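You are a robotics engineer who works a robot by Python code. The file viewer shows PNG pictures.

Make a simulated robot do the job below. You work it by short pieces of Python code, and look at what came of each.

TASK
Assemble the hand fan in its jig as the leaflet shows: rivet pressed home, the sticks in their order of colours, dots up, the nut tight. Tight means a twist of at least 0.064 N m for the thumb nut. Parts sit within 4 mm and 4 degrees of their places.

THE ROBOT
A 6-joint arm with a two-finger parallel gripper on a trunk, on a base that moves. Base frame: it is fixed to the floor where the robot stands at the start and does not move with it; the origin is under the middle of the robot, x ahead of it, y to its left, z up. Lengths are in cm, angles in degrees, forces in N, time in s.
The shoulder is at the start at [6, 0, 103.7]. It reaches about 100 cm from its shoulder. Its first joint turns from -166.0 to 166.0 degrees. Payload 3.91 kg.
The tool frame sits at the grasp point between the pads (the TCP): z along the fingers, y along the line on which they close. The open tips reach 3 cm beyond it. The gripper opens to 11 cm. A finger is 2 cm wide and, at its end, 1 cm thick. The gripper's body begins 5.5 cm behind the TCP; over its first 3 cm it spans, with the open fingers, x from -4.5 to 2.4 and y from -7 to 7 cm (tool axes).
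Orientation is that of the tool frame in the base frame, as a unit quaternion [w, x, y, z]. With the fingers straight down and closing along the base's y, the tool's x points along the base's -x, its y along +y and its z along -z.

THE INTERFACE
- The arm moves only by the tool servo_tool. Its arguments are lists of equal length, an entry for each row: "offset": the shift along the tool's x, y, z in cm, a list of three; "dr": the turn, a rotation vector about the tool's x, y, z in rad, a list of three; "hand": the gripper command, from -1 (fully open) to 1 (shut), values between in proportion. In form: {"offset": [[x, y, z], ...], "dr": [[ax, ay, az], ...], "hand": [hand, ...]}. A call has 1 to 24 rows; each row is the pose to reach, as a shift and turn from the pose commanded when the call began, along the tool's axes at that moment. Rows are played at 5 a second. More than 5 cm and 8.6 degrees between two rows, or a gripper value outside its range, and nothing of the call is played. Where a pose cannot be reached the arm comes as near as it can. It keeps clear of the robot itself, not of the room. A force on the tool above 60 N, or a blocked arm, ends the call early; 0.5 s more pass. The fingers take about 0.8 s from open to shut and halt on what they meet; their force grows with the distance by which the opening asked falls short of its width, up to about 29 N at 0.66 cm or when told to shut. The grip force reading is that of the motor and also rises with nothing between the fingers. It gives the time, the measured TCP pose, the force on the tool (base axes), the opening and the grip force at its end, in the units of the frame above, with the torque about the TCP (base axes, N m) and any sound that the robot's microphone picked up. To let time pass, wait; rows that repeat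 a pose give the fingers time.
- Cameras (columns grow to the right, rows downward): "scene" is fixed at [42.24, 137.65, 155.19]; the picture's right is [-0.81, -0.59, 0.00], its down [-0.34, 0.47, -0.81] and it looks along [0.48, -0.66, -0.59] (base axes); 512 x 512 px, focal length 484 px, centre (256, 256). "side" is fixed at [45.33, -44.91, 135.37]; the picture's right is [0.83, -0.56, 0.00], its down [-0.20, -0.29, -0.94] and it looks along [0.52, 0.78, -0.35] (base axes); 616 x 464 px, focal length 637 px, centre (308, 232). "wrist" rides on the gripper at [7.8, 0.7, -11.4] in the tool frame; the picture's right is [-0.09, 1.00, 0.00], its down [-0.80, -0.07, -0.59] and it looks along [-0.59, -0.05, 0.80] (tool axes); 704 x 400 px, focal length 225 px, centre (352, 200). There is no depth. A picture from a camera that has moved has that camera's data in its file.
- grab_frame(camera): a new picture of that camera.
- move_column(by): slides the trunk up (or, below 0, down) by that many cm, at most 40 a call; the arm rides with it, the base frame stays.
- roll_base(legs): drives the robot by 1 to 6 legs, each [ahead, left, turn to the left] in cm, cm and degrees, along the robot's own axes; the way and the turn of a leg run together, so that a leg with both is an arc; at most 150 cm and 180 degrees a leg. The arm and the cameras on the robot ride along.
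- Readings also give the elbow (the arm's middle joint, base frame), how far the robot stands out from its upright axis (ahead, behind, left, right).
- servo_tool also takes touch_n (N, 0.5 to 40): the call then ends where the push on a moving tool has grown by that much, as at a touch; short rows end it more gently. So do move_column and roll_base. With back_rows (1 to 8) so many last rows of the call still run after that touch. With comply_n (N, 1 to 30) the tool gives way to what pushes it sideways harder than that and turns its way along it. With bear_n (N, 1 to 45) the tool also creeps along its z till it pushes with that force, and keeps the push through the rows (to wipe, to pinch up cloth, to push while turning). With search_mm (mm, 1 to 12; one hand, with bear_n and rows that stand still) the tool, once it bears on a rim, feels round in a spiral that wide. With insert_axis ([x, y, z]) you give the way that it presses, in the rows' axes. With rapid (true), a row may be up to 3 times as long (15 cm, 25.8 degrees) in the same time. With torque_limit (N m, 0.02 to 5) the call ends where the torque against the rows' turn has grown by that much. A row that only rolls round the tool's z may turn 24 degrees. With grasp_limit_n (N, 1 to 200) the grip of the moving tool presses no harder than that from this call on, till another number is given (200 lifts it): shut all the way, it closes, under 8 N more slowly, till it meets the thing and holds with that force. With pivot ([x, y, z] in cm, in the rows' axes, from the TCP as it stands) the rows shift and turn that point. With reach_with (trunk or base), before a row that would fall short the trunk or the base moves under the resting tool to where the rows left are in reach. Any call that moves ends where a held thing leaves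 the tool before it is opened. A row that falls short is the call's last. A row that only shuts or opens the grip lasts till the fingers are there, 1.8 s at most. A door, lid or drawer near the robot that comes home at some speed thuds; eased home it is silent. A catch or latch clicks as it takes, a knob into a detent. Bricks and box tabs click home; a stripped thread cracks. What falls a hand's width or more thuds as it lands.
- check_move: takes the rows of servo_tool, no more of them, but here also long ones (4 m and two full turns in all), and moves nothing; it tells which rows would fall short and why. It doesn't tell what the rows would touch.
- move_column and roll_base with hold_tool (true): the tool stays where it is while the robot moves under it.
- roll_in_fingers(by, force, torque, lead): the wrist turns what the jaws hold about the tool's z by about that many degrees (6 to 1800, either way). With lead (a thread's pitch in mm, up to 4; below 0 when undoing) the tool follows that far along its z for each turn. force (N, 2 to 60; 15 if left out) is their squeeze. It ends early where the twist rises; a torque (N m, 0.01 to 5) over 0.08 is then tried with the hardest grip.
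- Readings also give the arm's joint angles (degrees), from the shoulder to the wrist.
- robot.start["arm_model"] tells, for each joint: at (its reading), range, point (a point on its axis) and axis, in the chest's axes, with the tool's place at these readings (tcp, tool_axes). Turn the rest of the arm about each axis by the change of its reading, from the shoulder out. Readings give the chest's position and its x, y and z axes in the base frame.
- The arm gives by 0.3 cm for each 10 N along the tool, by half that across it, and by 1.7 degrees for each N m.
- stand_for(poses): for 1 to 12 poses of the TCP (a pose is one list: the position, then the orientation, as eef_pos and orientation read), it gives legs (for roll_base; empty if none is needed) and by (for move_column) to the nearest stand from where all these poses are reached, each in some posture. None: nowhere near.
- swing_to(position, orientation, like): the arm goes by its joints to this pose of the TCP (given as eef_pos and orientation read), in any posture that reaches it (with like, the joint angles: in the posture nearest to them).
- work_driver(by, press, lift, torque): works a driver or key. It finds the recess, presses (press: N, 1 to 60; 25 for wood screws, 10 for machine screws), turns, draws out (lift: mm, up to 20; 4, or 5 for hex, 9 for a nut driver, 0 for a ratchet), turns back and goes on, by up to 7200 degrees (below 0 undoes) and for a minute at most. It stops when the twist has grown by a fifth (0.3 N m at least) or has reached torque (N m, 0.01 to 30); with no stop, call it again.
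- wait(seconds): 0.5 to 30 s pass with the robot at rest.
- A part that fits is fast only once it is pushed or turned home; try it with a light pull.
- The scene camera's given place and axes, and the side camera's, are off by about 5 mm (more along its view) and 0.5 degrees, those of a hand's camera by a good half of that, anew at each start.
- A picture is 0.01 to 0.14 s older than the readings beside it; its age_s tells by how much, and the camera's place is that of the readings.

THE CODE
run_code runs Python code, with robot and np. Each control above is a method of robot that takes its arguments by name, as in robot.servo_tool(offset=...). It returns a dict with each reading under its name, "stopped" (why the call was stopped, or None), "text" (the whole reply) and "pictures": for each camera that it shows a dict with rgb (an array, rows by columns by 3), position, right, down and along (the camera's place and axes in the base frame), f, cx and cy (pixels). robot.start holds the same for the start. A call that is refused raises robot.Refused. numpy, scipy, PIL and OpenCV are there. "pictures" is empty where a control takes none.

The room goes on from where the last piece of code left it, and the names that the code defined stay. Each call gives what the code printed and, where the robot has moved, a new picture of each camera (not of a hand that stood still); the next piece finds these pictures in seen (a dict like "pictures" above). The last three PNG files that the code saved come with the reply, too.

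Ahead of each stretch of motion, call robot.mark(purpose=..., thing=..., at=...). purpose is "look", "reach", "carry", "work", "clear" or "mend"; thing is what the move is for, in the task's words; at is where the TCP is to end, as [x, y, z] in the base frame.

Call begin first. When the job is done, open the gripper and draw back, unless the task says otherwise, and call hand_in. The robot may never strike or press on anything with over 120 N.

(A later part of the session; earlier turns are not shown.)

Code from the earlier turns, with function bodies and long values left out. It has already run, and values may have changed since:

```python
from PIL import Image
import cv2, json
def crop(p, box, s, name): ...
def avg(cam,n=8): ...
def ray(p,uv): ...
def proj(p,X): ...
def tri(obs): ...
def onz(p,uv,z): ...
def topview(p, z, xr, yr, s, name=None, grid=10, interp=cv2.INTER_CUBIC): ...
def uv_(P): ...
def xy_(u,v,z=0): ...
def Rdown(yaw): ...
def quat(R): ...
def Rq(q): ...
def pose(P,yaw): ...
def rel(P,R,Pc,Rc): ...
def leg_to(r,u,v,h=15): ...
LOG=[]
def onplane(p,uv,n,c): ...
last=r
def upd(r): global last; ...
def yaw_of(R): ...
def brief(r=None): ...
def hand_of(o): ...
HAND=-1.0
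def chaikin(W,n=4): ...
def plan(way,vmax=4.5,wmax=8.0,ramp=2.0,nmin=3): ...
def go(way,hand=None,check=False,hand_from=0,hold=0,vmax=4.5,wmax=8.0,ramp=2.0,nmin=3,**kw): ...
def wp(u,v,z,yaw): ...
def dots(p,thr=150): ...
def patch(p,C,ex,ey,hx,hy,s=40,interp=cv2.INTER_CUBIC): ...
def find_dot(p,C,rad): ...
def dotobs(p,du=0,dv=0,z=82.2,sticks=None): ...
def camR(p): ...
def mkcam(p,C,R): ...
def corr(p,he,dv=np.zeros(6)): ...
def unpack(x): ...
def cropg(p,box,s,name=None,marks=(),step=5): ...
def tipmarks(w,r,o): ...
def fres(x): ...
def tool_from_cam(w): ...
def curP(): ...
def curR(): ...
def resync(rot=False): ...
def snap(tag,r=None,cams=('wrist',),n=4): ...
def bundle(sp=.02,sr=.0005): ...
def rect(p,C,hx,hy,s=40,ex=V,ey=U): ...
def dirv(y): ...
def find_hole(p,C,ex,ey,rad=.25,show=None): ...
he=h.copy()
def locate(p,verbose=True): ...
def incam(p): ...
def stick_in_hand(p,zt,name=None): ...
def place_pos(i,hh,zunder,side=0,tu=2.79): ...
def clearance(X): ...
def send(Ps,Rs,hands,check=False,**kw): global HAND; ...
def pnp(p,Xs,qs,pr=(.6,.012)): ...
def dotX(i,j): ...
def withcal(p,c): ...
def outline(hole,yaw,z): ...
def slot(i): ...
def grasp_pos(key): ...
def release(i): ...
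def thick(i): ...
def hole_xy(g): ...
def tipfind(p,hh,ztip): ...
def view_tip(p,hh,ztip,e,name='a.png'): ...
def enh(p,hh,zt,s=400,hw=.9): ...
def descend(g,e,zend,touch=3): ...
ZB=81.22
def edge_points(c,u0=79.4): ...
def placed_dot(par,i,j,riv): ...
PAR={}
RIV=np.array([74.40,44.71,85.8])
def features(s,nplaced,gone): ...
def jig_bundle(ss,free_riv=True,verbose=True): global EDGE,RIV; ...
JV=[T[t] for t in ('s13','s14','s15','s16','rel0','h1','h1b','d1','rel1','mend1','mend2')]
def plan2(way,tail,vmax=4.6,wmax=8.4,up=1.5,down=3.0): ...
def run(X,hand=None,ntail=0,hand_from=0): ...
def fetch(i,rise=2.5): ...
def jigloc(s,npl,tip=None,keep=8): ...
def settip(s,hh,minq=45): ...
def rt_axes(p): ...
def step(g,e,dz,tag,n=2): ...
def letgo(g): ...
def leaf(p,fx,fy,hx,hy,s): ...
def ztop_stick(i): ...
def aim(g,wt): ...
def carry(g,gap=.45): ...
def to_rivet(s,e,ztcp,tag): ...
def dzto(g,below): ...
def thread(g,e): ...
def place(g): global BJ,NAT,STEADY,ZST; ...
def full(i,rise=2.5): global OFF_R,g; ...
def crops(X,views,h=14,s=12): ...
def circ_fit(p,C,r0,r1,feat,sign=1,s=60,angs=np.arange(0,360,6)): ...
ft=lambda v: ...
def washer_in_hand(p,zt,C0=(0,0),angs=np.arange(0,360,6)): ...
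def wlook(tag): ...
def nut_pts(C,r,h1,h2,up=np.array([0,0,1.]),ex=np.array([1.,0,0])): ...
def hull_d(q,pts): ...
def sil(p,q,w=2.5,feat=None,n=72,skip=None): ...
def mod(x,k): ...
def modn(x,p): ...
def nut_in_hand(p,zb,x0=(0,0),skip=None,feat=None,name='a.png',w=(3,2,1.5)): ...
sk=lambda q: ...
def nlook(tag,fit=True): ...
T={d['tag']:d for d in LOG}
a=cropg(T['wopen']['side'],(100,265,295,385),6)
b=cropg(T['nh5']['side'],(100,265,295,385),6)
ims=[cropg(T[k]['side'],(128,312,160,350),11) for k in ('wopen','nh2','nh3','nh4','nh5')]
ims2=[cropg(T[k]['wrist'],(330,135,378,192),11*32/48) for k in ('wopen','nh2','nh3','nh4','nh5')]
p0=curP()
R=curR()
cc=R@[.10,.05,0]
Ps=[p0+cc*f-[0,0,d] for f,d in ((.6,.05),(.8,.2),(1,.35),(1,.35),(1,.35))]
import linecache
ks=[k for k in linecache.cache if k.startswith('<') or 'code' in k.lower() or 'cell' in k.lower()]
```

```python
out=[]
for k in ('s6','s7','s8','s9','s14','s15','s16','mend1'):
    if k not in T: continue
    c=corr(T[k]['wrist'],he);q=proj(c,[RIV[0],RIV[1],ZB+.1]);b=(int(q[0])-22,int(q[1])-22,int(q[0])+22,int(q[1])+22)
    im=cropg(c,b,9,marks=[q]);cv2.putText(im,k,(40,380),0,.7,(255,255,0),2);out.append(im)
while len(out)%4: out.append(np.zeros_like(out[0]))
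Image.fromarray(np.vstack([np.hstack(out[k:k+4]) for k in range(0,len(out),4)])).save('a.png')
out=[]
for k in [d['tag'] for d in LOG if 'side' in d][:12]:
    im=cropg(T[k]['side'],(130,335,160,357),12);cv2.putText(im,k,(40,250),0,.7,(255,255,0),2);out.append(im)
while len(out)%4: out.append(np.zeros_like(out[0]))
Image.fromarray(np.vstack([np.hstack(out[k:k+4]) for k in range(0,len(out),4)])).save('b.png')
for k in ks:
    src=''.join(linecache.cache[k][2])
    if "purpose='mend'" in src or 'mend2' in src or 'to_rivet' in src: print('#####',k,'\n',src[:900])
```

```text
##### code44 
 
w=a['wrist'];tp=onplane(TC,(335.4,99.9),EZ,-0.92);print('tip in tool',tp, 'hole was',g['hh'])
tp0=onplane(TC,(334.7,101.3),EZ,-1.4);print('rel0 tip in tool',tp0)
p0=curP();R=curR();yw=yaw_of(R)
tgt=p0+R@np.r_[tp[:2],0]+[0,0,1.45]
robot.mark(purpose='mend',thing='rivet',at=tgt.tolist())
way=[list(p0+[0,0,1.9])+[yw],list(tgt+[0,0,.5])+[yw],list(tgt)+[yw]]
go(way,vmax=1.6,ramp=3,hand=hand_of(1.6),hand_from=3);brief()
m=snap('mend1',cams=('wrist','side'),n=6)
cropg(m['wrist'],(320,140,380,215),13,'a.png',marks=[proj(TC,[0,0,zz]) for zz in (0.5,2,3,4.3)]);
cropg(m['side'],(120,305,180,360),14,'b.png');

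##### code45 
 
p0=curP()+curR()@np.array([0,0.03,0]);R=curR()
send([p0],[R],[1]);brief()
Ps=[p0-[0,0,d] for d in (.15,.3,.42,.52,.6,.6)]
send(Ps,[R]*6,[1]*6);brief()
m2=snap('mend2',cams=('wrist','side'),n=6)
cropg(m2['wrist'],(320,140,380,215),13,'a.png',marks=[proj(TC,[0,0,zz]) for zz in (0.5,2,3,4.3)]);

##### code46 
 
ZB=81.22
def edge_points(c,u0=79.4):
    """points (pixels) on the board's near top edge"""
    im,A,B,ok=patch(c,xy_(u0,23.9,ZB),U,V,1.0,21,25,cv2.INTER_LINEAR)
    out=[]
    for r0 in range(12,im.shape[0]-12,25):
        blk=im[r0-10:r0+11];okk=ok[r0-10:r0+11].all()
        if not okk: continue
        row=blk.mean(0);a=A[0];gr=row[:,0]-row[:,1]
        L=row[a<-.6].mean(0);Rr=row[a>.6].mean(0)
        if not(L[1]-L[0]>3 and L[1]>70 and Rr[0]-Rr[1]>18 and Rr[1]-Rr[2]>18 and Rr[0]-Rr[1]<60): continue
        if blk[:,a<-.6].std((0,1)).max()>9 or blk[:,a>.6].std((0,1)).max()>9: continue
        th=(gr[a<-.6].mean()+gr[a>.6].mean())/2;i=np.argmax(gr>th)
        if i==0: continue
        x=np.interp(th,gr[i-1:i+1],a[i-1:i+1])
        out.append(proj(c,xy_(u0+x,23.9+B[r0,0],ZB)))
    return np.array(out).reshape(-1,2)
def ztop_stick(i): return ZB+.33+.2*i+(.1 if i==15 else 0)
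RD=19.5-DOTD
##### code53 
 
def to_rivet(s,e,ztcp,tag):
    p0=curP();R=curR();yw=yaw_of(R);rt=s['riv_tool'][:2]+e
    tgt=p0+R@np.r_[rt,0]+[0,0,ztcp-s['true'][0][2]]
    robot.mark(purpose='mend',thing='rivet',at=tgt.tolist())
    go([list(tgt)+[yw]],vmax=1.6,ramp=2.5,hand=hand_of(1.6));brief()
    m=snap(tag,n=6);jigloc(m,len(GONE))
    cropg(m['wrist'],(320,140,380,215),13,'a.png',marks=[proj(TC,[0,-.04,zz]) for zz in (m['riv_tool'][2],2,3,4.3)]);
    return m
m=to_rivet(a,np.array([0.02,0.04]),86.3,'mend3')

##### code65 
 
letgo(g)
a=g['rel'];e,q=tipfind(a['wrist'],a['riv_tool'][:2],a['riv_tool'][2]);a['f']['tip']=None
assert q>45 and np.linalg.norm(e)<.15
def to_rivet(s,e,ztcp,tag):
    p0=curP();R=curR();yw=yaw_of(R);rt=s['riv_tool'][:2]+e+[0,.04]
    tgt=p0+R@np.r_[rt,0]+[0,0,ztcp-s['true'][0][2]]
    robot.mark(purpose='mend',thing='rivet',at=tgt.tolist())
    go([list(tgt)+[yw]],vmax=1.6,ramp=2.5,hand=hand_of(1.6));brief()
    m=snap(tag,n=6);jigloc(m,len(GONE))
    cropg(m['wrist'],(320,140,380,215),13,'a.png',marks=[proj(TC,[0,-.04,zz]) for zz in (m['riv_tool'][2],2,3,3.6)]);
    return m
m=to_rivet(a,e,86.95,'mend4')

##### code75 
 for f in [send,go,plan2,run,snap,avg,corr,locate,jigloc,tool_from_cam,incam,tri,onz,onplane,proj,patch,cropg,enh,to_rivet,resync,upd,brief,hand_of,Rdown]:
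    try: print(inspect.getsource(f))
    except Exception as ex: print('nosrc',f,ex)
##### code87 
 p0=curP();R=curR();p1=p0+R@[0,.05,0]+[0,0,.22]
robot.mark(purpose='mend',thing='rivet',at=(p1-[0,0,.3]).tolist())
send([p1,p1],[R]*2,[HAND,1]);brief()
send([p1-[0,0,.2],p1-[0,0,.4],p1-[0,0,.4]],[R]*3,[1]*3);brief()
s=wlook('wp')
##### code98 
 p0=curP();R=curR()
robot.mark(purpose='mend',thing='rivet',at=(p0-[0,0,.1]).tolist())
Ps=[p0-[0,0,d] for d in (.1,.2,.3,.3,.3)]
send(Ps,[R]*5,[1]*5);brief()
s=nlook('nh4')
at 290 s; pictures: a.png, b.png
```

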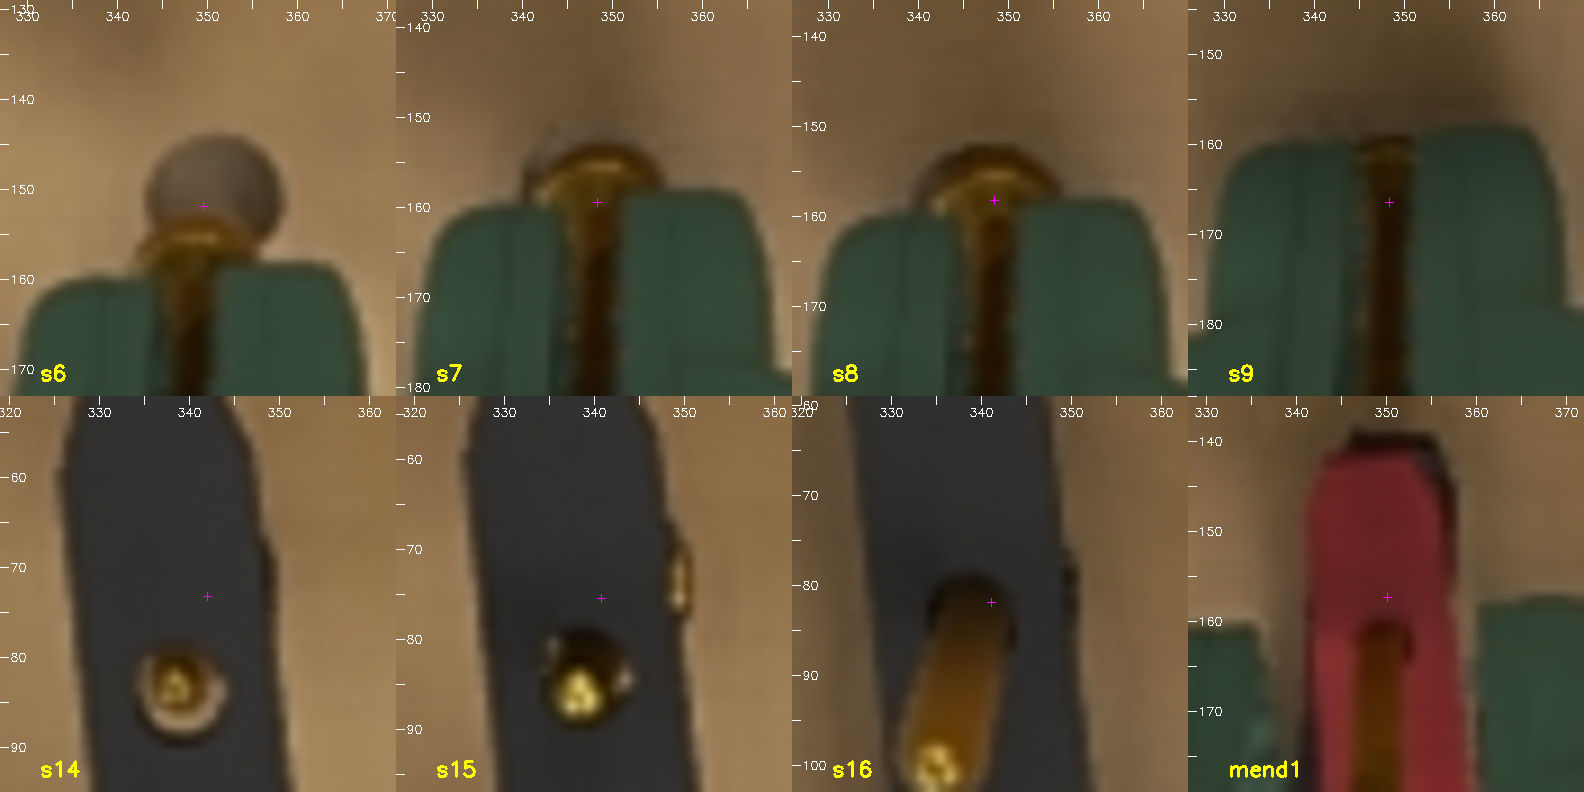

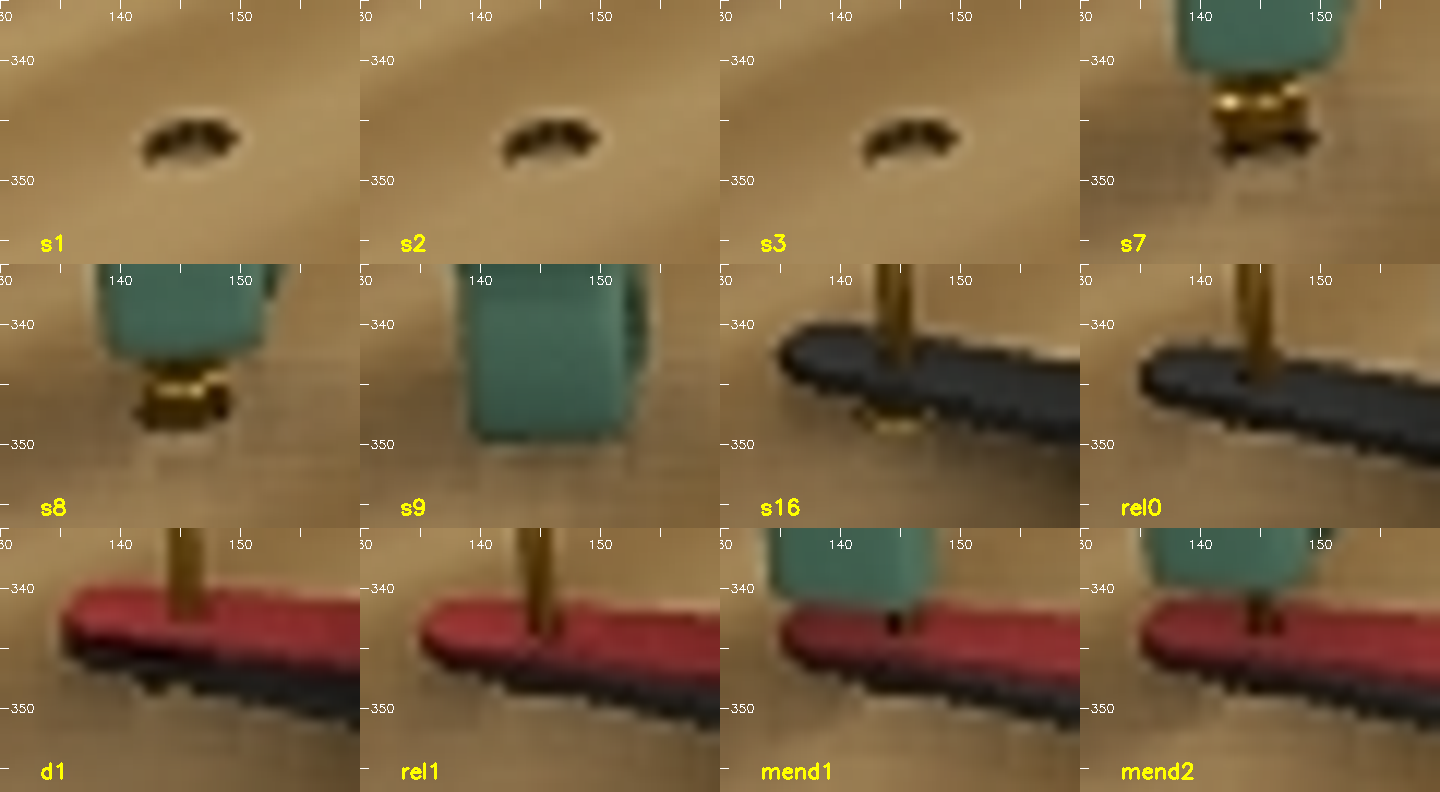

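```python
p0=curP();R=curR();p1=p0+[0,0,.52]-R@[.08,.04,0]
robot.mark(purpose='mend',thing='rivet',at=(p1+[0,0,1.0]).tolist())
send([(p0+p1)/2,p1,p1],[R]*3,[1,1,hand_of(2.1)]);brief()
zb=2.96
s=nlook('nh7')
```

```text
t 291.0 P [74.09, 44.93, 88.44] uv [83.19 24.22] yaw 94.94 tilt [0.16 0.01] F [0.8, 0.2, -0.1] T [0.02, 0.01, 0.04] open 2.03 gf 0.2 trunk [-53.7, 0.3] stop None
    ["joints allow a turn about the tool's z of: [300.0, -40.0]"]
   nh7 read-cmd [-0.22  0.09  0.08] cam-cmd [-0.02  0.15 -0.04] rot read [ 0.01 -0.16 -0.06] rot cam [-0.13 -0.13 -0.19]
   jig nh7 n 0 18 40 true-cmd [-0.04 -0.04 -0.07] rot [-0.18 -0.11 -0.11] rivet in tool [ 0.162 -0.037  2.583]
   e [ 0.082 -0.027] tip below nut base -0.38
at 291 s; pictures: scene, wrist, side, a.png
```

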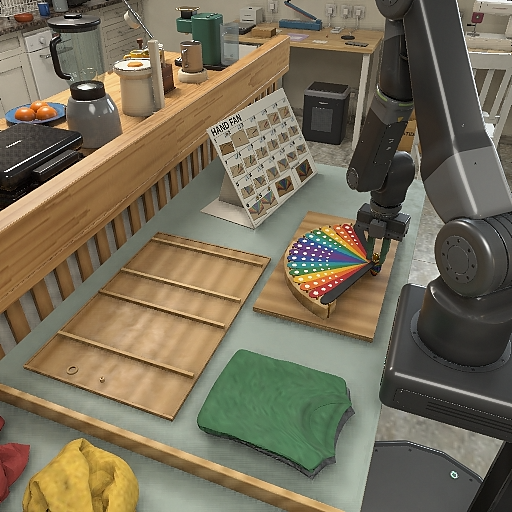

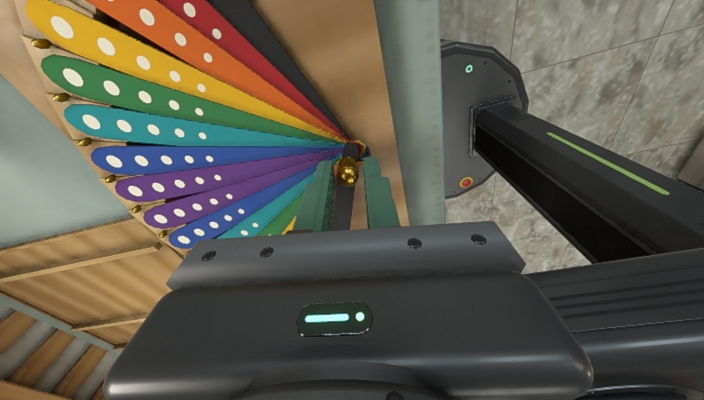

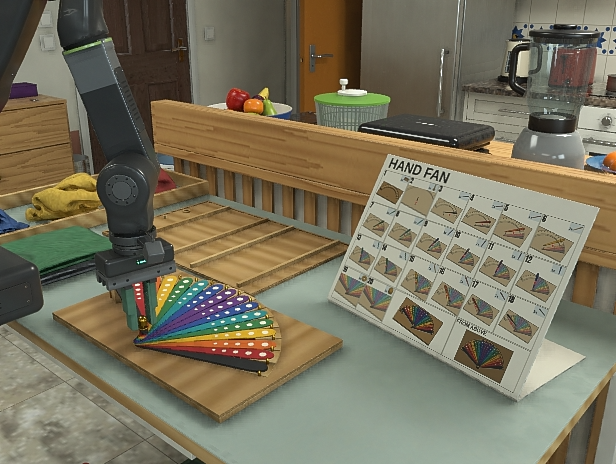

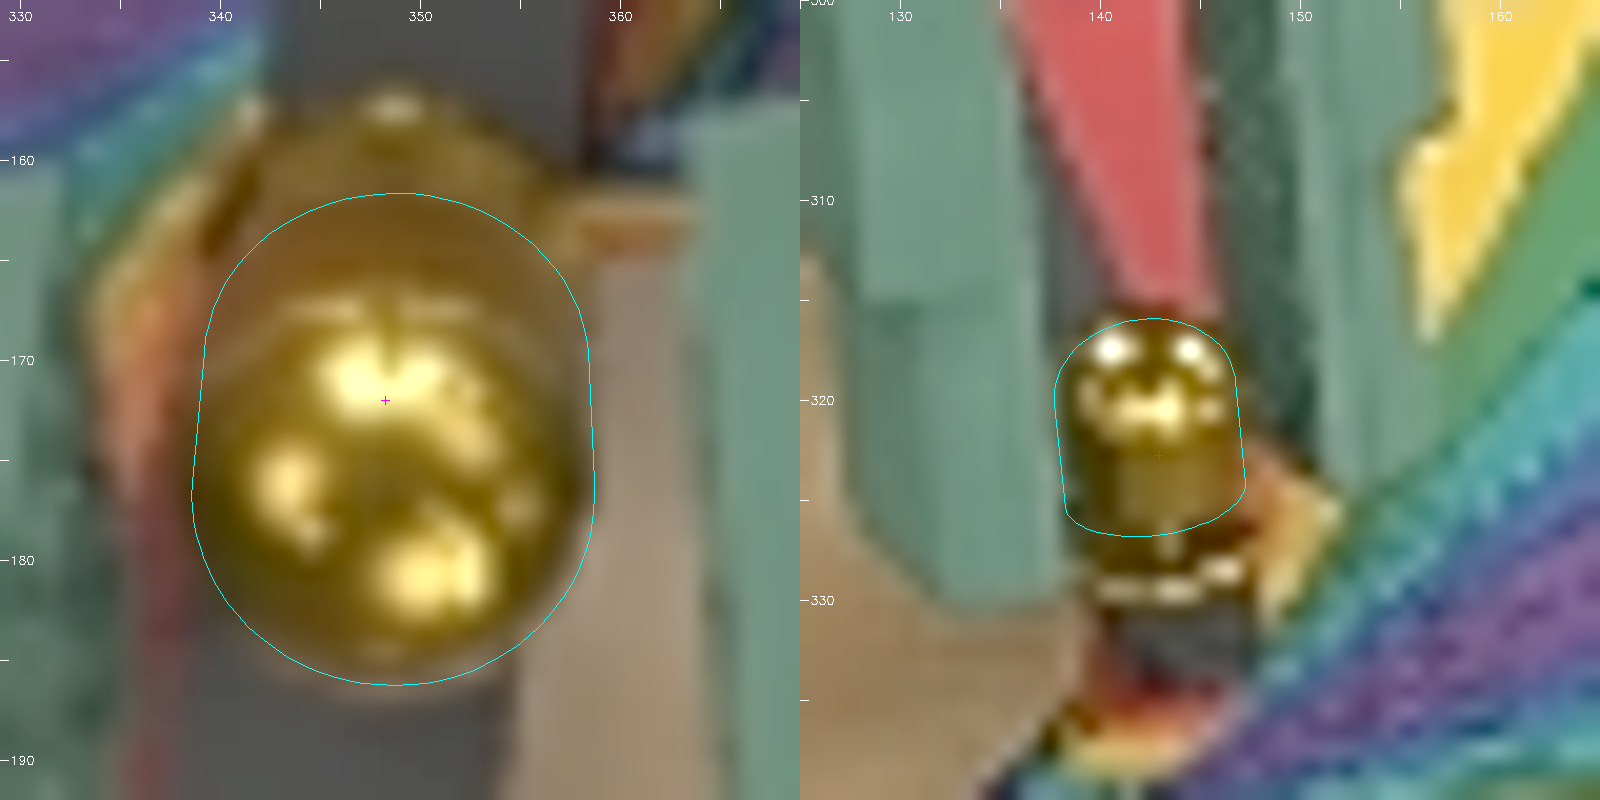

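```python
p0=curP();R=curR();p1=p0+R@[.15,-.03,0]+[0,0,2.0]
send([p0+[0,0,.9],p1,p1,p1],[R]*4,[HAND,HAND,HAND,1]);brief()
assert last['opening']<.15
comp=np.array([-.003,-.005,0])/.033
ds=[.25,.5,.7,.9,1.05,1.05,1.05]
send([p1-[0,0,d]+comp*max(0,d-.4) for d in ds],[R]*len(ds),[1]*len(ds));brief()
zb=4.55
s=nlook('np1')
```

```text
t 292.3 P [74.21, 44.68, 90.51] uv [83.25 23.95] yaw 95.11 tilt [0.32 0.18] F [-0.3, -0.1, -0.4] T [0.0, 0.01, 0.0] open 0.0 gf 22.6 trunk [-53.7, 0.3] stop None
    ['mean force: [-0.23, 0.17, 0.31]', "joints allow a turn about the tool's z of: [300.0, -40.0]"]
t 293.8 P [74.22, 44.6, 90.14] uv [83.23 23.87] yaw 95.11 tilt [0.4 0.1] F [0.0, 0.7, 23.0] T [0.03, 0.02, 0.01] open 0.0 gf 22.8 trunk [-53.7, 0.3] stop None
    ['mean force: [-0.13, 0.37, 23.27]', "joints allow a turn about the tool's z of: [300.0, -40.0]"]
   np1 read-cmd [-0.07  0.    0.83] cam-cmd [-0.1   0.07  0.79] rot read [ 0.1  -0.4   0.11] rot cam [-0.06 -0.23 -0.11]
   jig np1 n 0 20 45 true-cmd [-0.07 -0.07  0.66] rot [-0.23 -0.16 -0.08] rivet in tool [-0.117 -0.103  4.26 ]
   e [-0.197 -0.093] tip below nut base -0.29
at 294 s; pictures: scene, wrist, side, a.png
```

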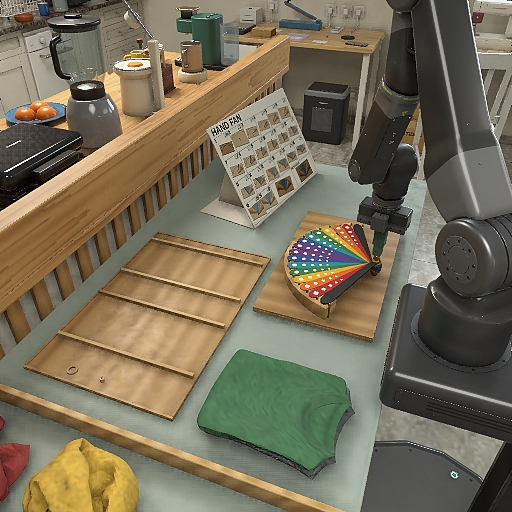

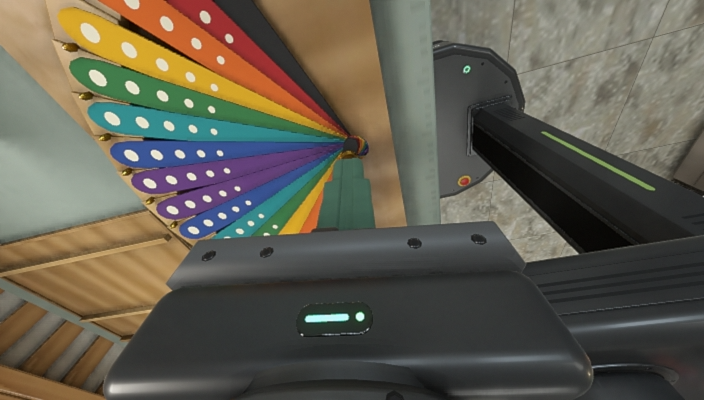

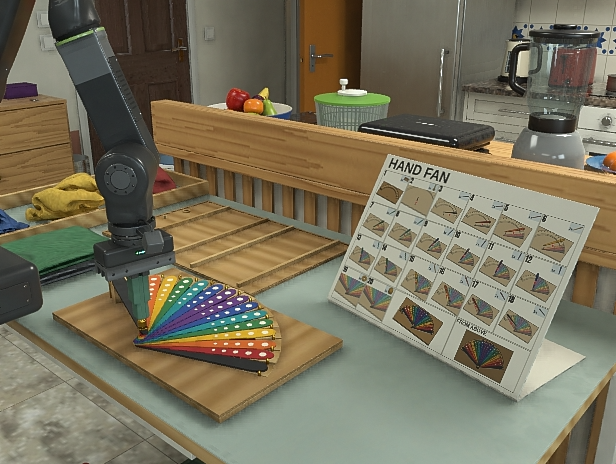

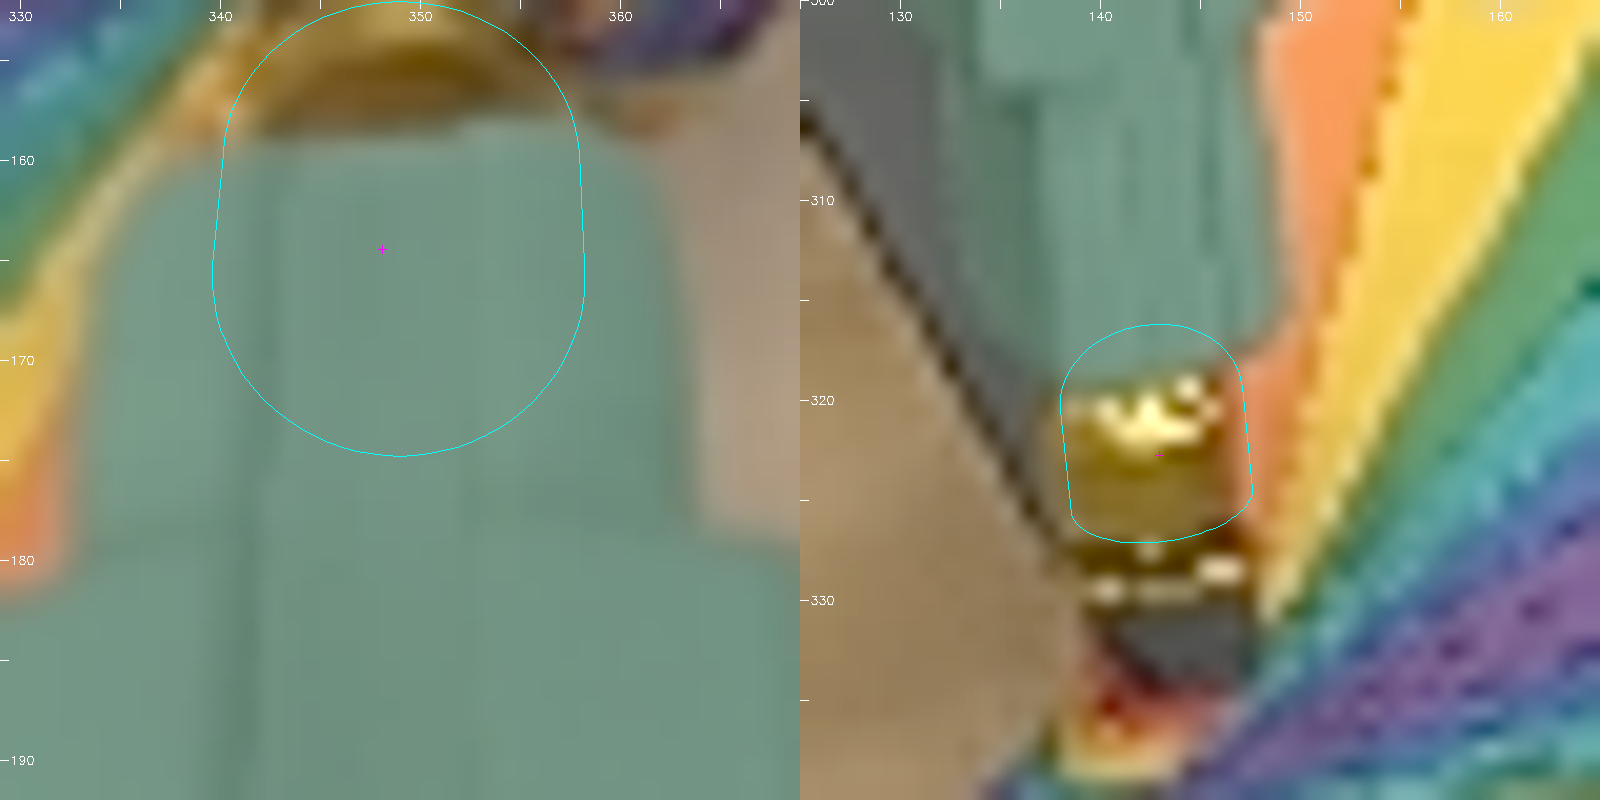

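```python
p0=curP();R=curR();cc=R@[-.11,-.08,0]
Ps=[p0+cc*f-[0,0,d] for f,d in ((.7,.05),(1,.25),(1,.45),(1,.45),(1,.45))]
send(Ps,[R]*5,[1]*5);brief()
s=nlook('np2')
```

```text
t 294.9 P [74.36, 44.7, 90.15] uv [83.4  23.93] yaw 95.11 tilt [ 0.17 -0.15] F [-0.8, -1.4, 35.7] T [-0.01, 0.07, 0.02] open 0.0 gf 22.4 trunk [-53.7, 0.3] stop None
    ['mean force: [-1.11, -0.03, 35.2]', "joints allow a turn about the tool's z of: [300.0, -40.0]"]
   np2 read-cmd [ 0.   -0.02  1.29] cam-cmd [0.04 0.15 1.07] rot read [-0.15 -0.17  0.11] rot cam [-0.15 -0.22 -0.11]
   jig np2 n 0 20 44 true-cmd [-0.02 -0.06  1.1 ] rot [-0.29 -0.1  -0.09] rivet in tool [-0.009  0.024  4.247]
   e [-0.089  0.034] tip below nut base -0.30
at 295 s; pictures: scene, wrist, side, a.png
```

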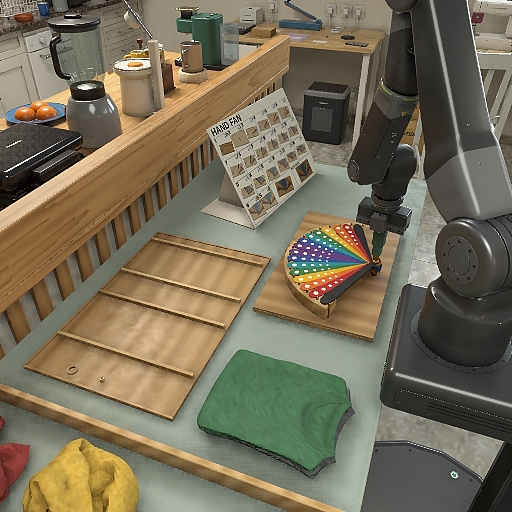

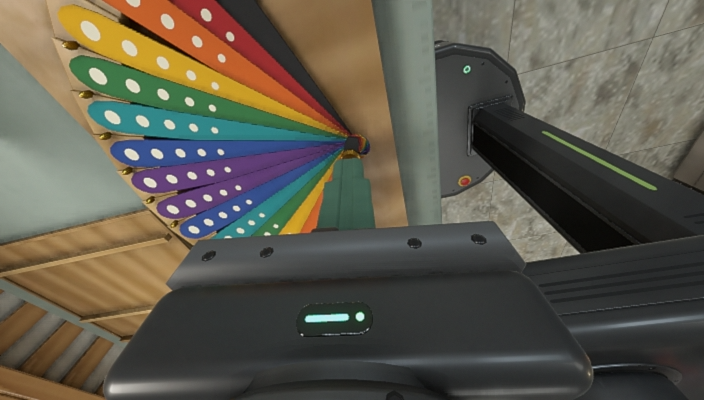

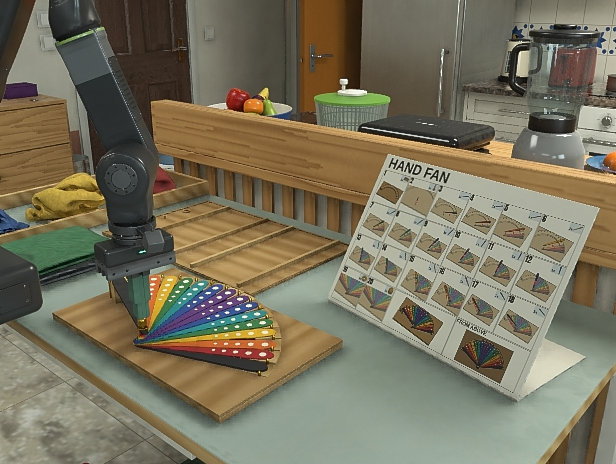

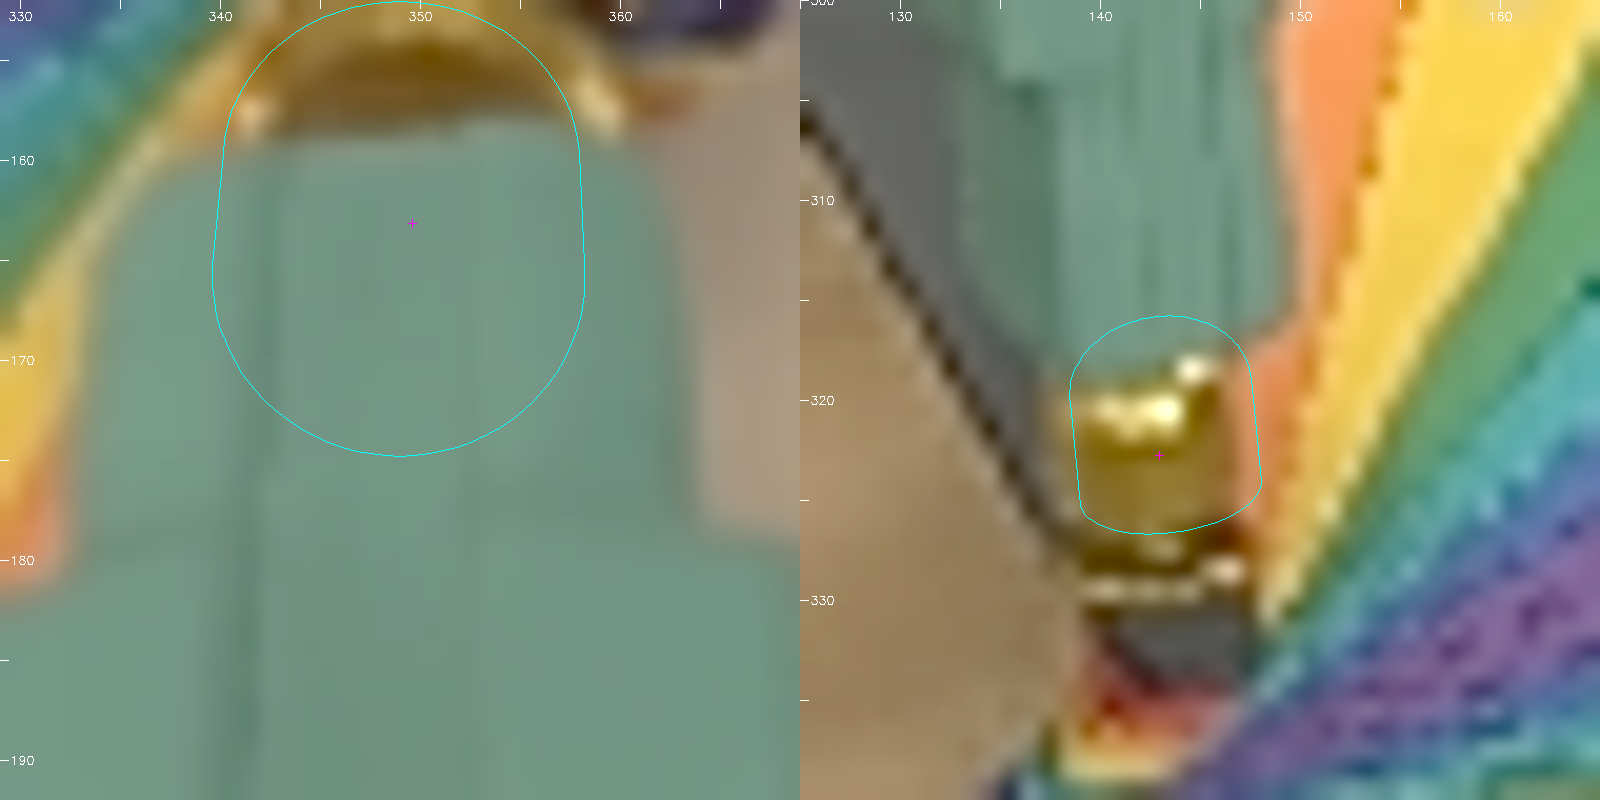

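```python
p0=curP();R=curR();cc=R@[-.03,0,0]
top=p0+cc+[0,0,1.5];tg=p0+cc;tg[2]=88.73
robot.mark(purpose='mend',thing='thumb nut',at=tg.tolist())
o=hand_of(2.3)
send([p0+[0,0,.7],top,top],[R]*3,[1,1,o]);brief()
assert last['opening']>2.1
send([top*.6+tg*.4,top*.2+tg*.8,tg],[R]*3,[o]*3);brief()
zb=3.3;hn=np.array([0,-.01])
s=nlook('nr1')
```

```text
t 296.0 P [74.25, 44.73, 90.48] uv [83.3  23.99] yaw 95.11 tilt [ 0.08 -0.08] F [0.1, -0.6, -0.2] T [0.01, -0.01, 0.0] open 2.29 gf 0.0 trunk [-53.7, 0.3] stop None
    ["joints allow a turn about the tool's z of: [300.0, -40.0]"]
t 296.9 P [74.27, 44.75, 89.02] uv [83.32 24.  ] yaw 95.11 tilt [ 0.08 -0.08] F [-0.2, -0.3, -1.3] T [0.03, 0.02, -0.02] open 2.29 gf 0.1 trunk [-53.7, 0.3] stop None
    ["joints allow a turn about the tool's z of: [300.0, -40.0]"]
   nr1 read-cmd [-0.09  0.    0.29] cam-cmd [ 0.13 -0.07  0.03] rot read [-0.08 -0.08  0.11] rot cam [-0.15 -0.18 -0.1 ]
   jig nr1 n 0 15 42 true-cmd [-0.05 -0.12  0.02] rot [-0.13 -0.03 -0.12] rivet in tool [-0.023 -0.014  3.041]
   e [-0.023 -0.004] tip below nut base -0.26
at 297 s; pictures: scene, wrist, side, a.png
```

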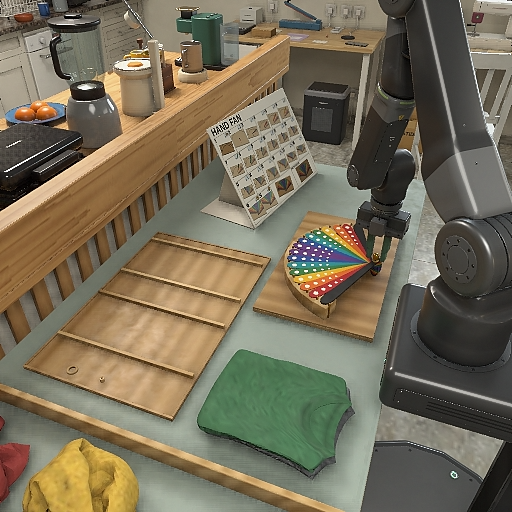

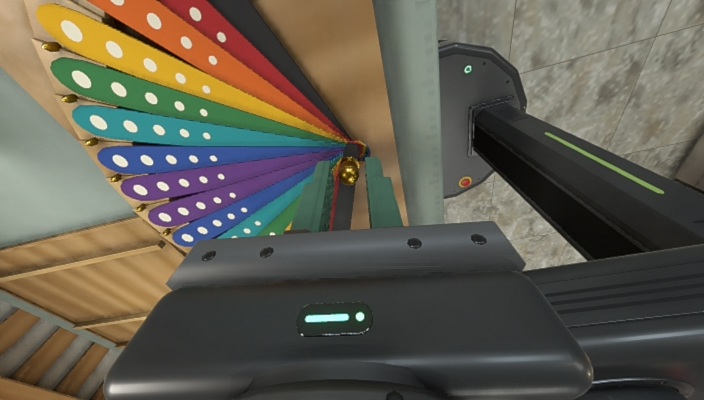

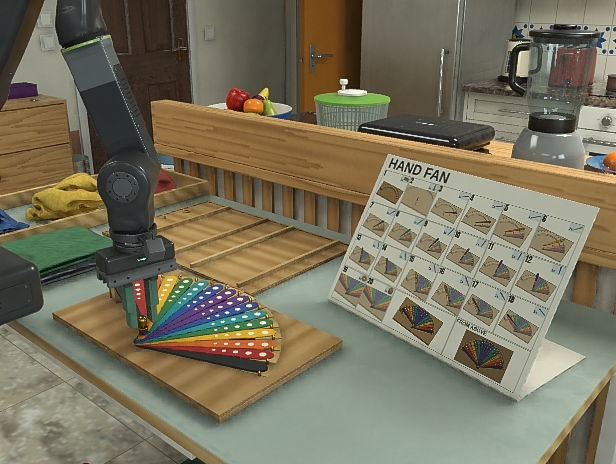

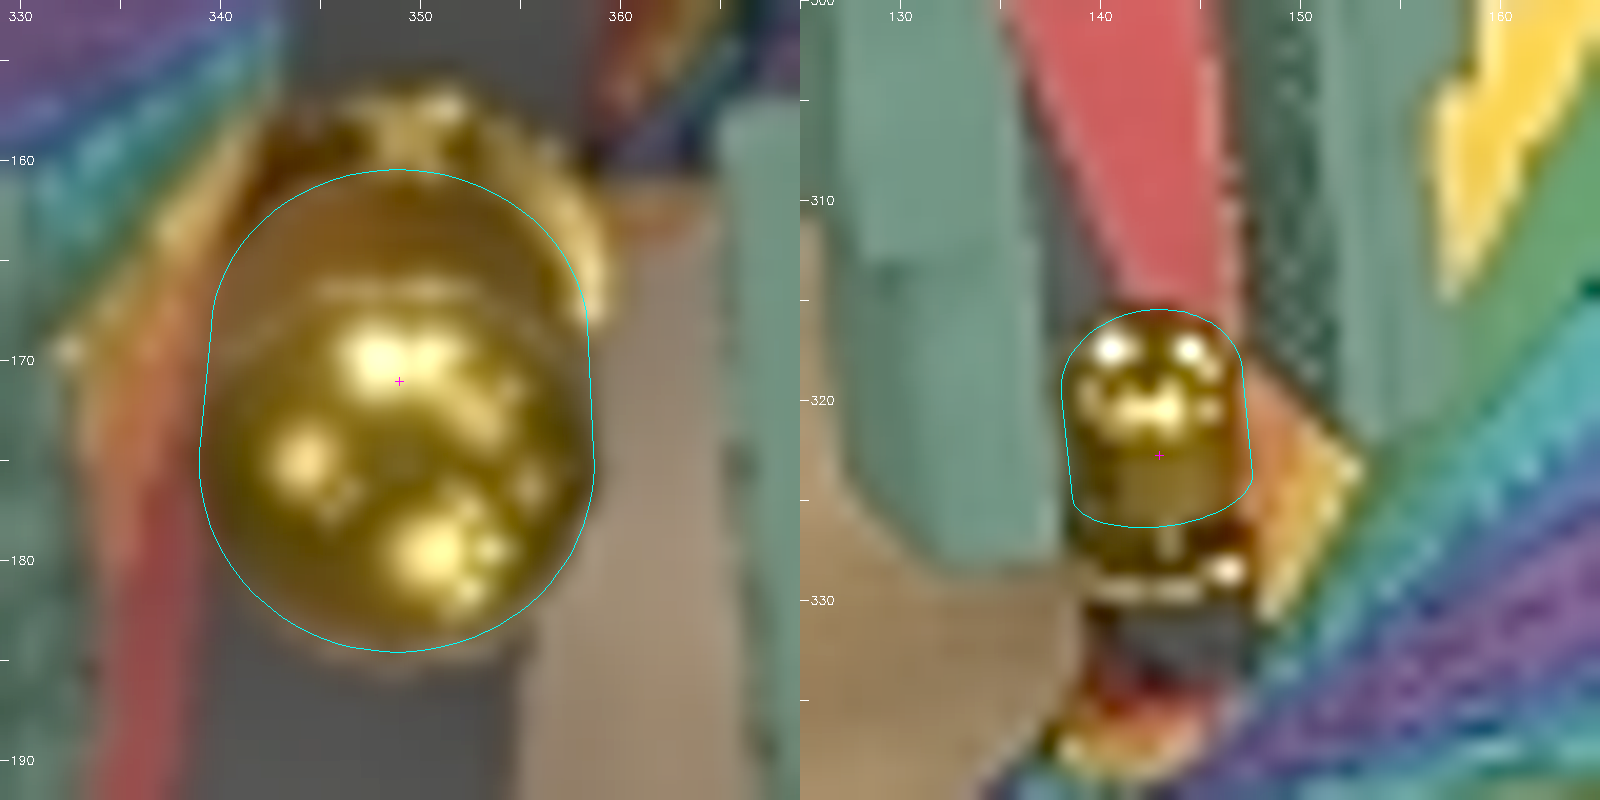

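```python
p0=curP();R=curR()
send([p0],[R],[1]);brief()
if 'snap' not in last['text']:
    send([p0+[0,0,.12],p0+[0,0,.24],p0+[0,0,.34],p0+[0,0,.34],p0+[0,0,.34]],[R]*5,[1]*5);brief()
s=nlook('nr2')
```

```text
t 297.7 P [74.28, 44.75, 88.99] uv [83.33 24.  ] yaw 95.11 tilt [0.08 0.08] F [0.3, 0.2, -0.1] T [0.01, -0.01, 0.0] open 1.32 gf 28.9 trunk [-53.7, 0.3] stop None
    ['mean force: [-0.11, -0.18, -0.33]', "joints allow a turn about the tool's z of: [300.0, -40.0]"]
t 298.8 P [74.33, 44.67, 89.2] uv [83.36 23.91] yaw 95.11 tilt [0.08 0.08] F [0.5, -0.5, -1.0] T [0.01, -0.02, 0.0] open 1.32 gf 29.3 trunk [-53.7, 0.3] stop None
    ['mean force: [0.17, 0.2, -0.86]', "joints allow a turn about the tool's z of: [300.0, -40.0]"]
   nr2 read-cmd [-0.03 -0.08  0.13] cam-cmd [-0.02  0.06 -0.03] rot read [ 0.08 -0.08  0.11] rot cam [-0.05  0.02 -0.15]
   jig nr2 n 0 19 43 true-cmd [-0.11 -0.12 -0.31] rot [-0.1  -0.55 -0.14] rivet in tool [-0.015 -0.044  3.057]
   e [-0.015 -0.034] tip below nut base -0.24
at 299 s; pictures: scene, wrist, side, a.png
```

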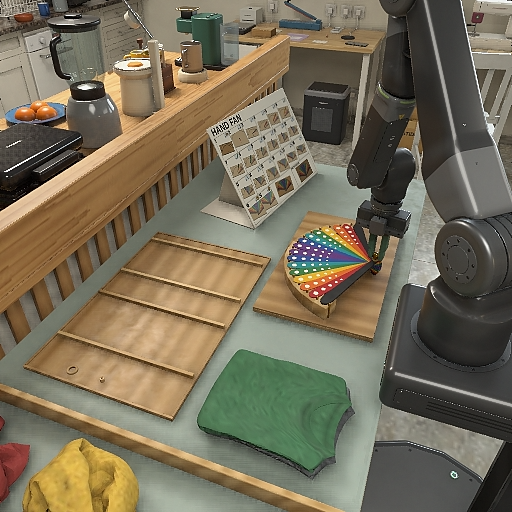

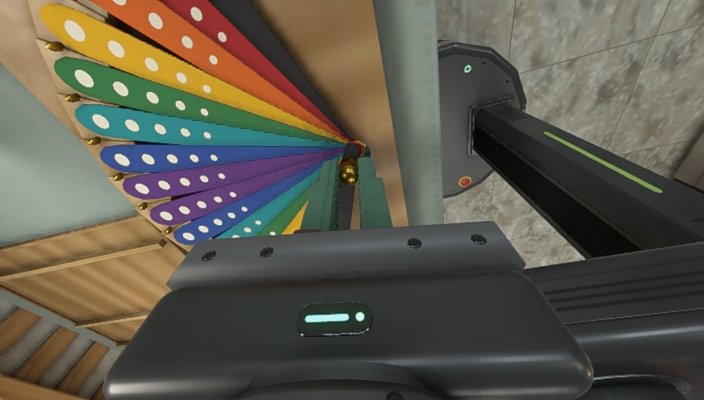

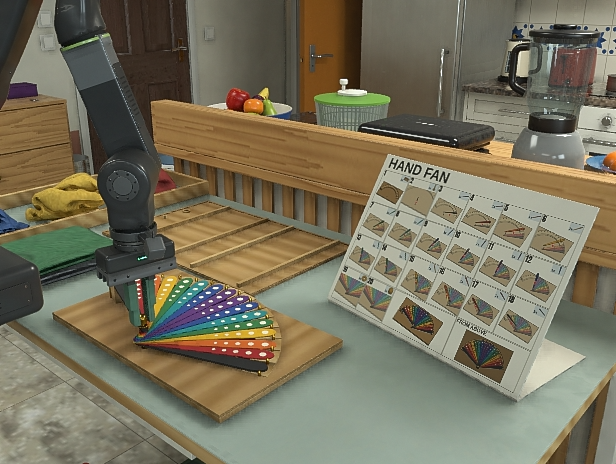

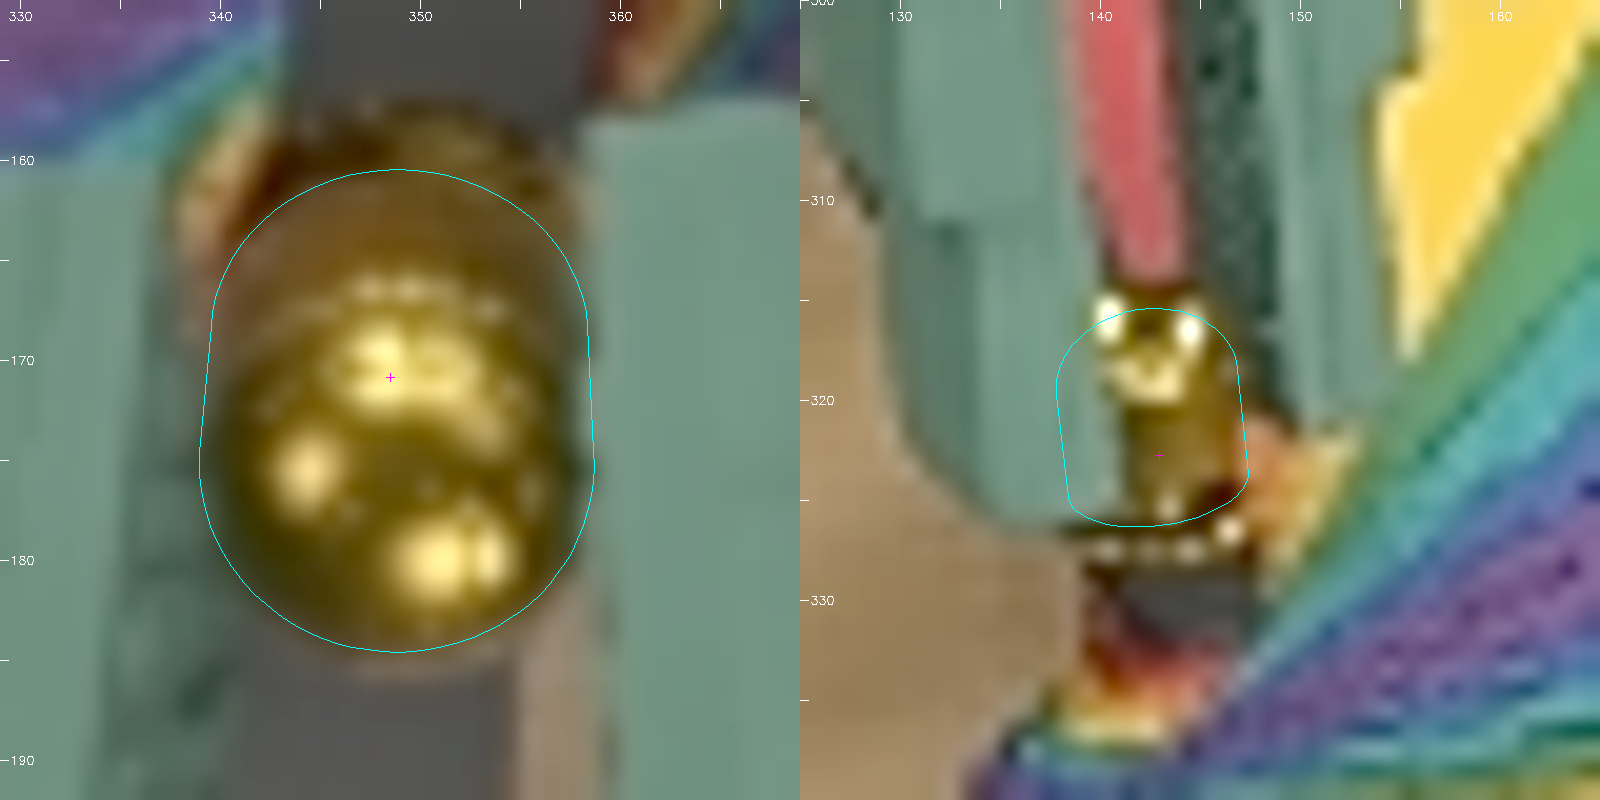

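```python
JV.pop()
p0=curP();R=curR();yw=yaw_of(R);print(yw)
p1=p0-[0,0,.34+.28]
Ps=[p0-[0,0,.3],p1,p1,p1,p1,p1];Rs=[R,R,Rdown(yw+12),Rdown(yw+25),Rdown(yw+36),Rdown(yw+36)]
print(send(Ps,Rs,[1]*6,check=True))
send(Ps,Rs,[1]*6);brief()
R=curR()
send([p1+[0,0,d] for d in (.25,.42,.58,.58,.58)],[R]*5,[1]*5);brief()
def sidecmp(tags,name='a.png',box=(128,306,162,352),sc=12):
    T={d['tag']:d for d in LOG};out=[]
    for k in tags:
        im=cropg(T[k]['side'],box,sc);im=(np.clip(im/220,0,1)**.7*255).astype(np.uint8);cv2.putText(im,k,(40,im.shape[0]-10),0,.7,(255,255,0),2);out.append(im)
    Image.fromarray(np.hstack(out)).save(name)
s=snap('nr3',cams=('wrist','side'),n=10);sidecmp(['nr1','nr2','nr3'])
```

```text
95.0
every row is in reach
t 300.2 P [74.29, 44.68, 88.79] uv [83.32 23.93] yaw 130.71 tilt [ 0.1  -0.05] F [0.2, -0.5, 8.1] T [-0.03, 0.02, -0.03] open 1.32 gf 29.0 trunk [-53.7, 0.3] stop None
    ["joints allow a turn about the tool's z of: [330.0, -10.0]"]
t 301.2 P [74.17, 44.68, 89.23] uv [83.21 23.96] yaw 130.82 tilt [ 0.1  -0.05] F [0.1, 0.3, -1.3] T [0.01, -0.02, 0.01] open 1.32 gf 28.4 trunk [-53.7, 0.3] stop None
    ['mean force: [-0.33, -0.28, -1.09]', "joints allow a turn about the tool's z of: [330.0, -10.0]"]
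   nr3 read-cmd [-0.19 -0.07  0.2 ] cam-cmd [ 0.01 -0.04  0.08] rot read [-0.05 -0.1  -0.18] rot cam [-0.16 -0.1  -0.33]
at 301 s; pictures: scene, wrist, side, a.png
```

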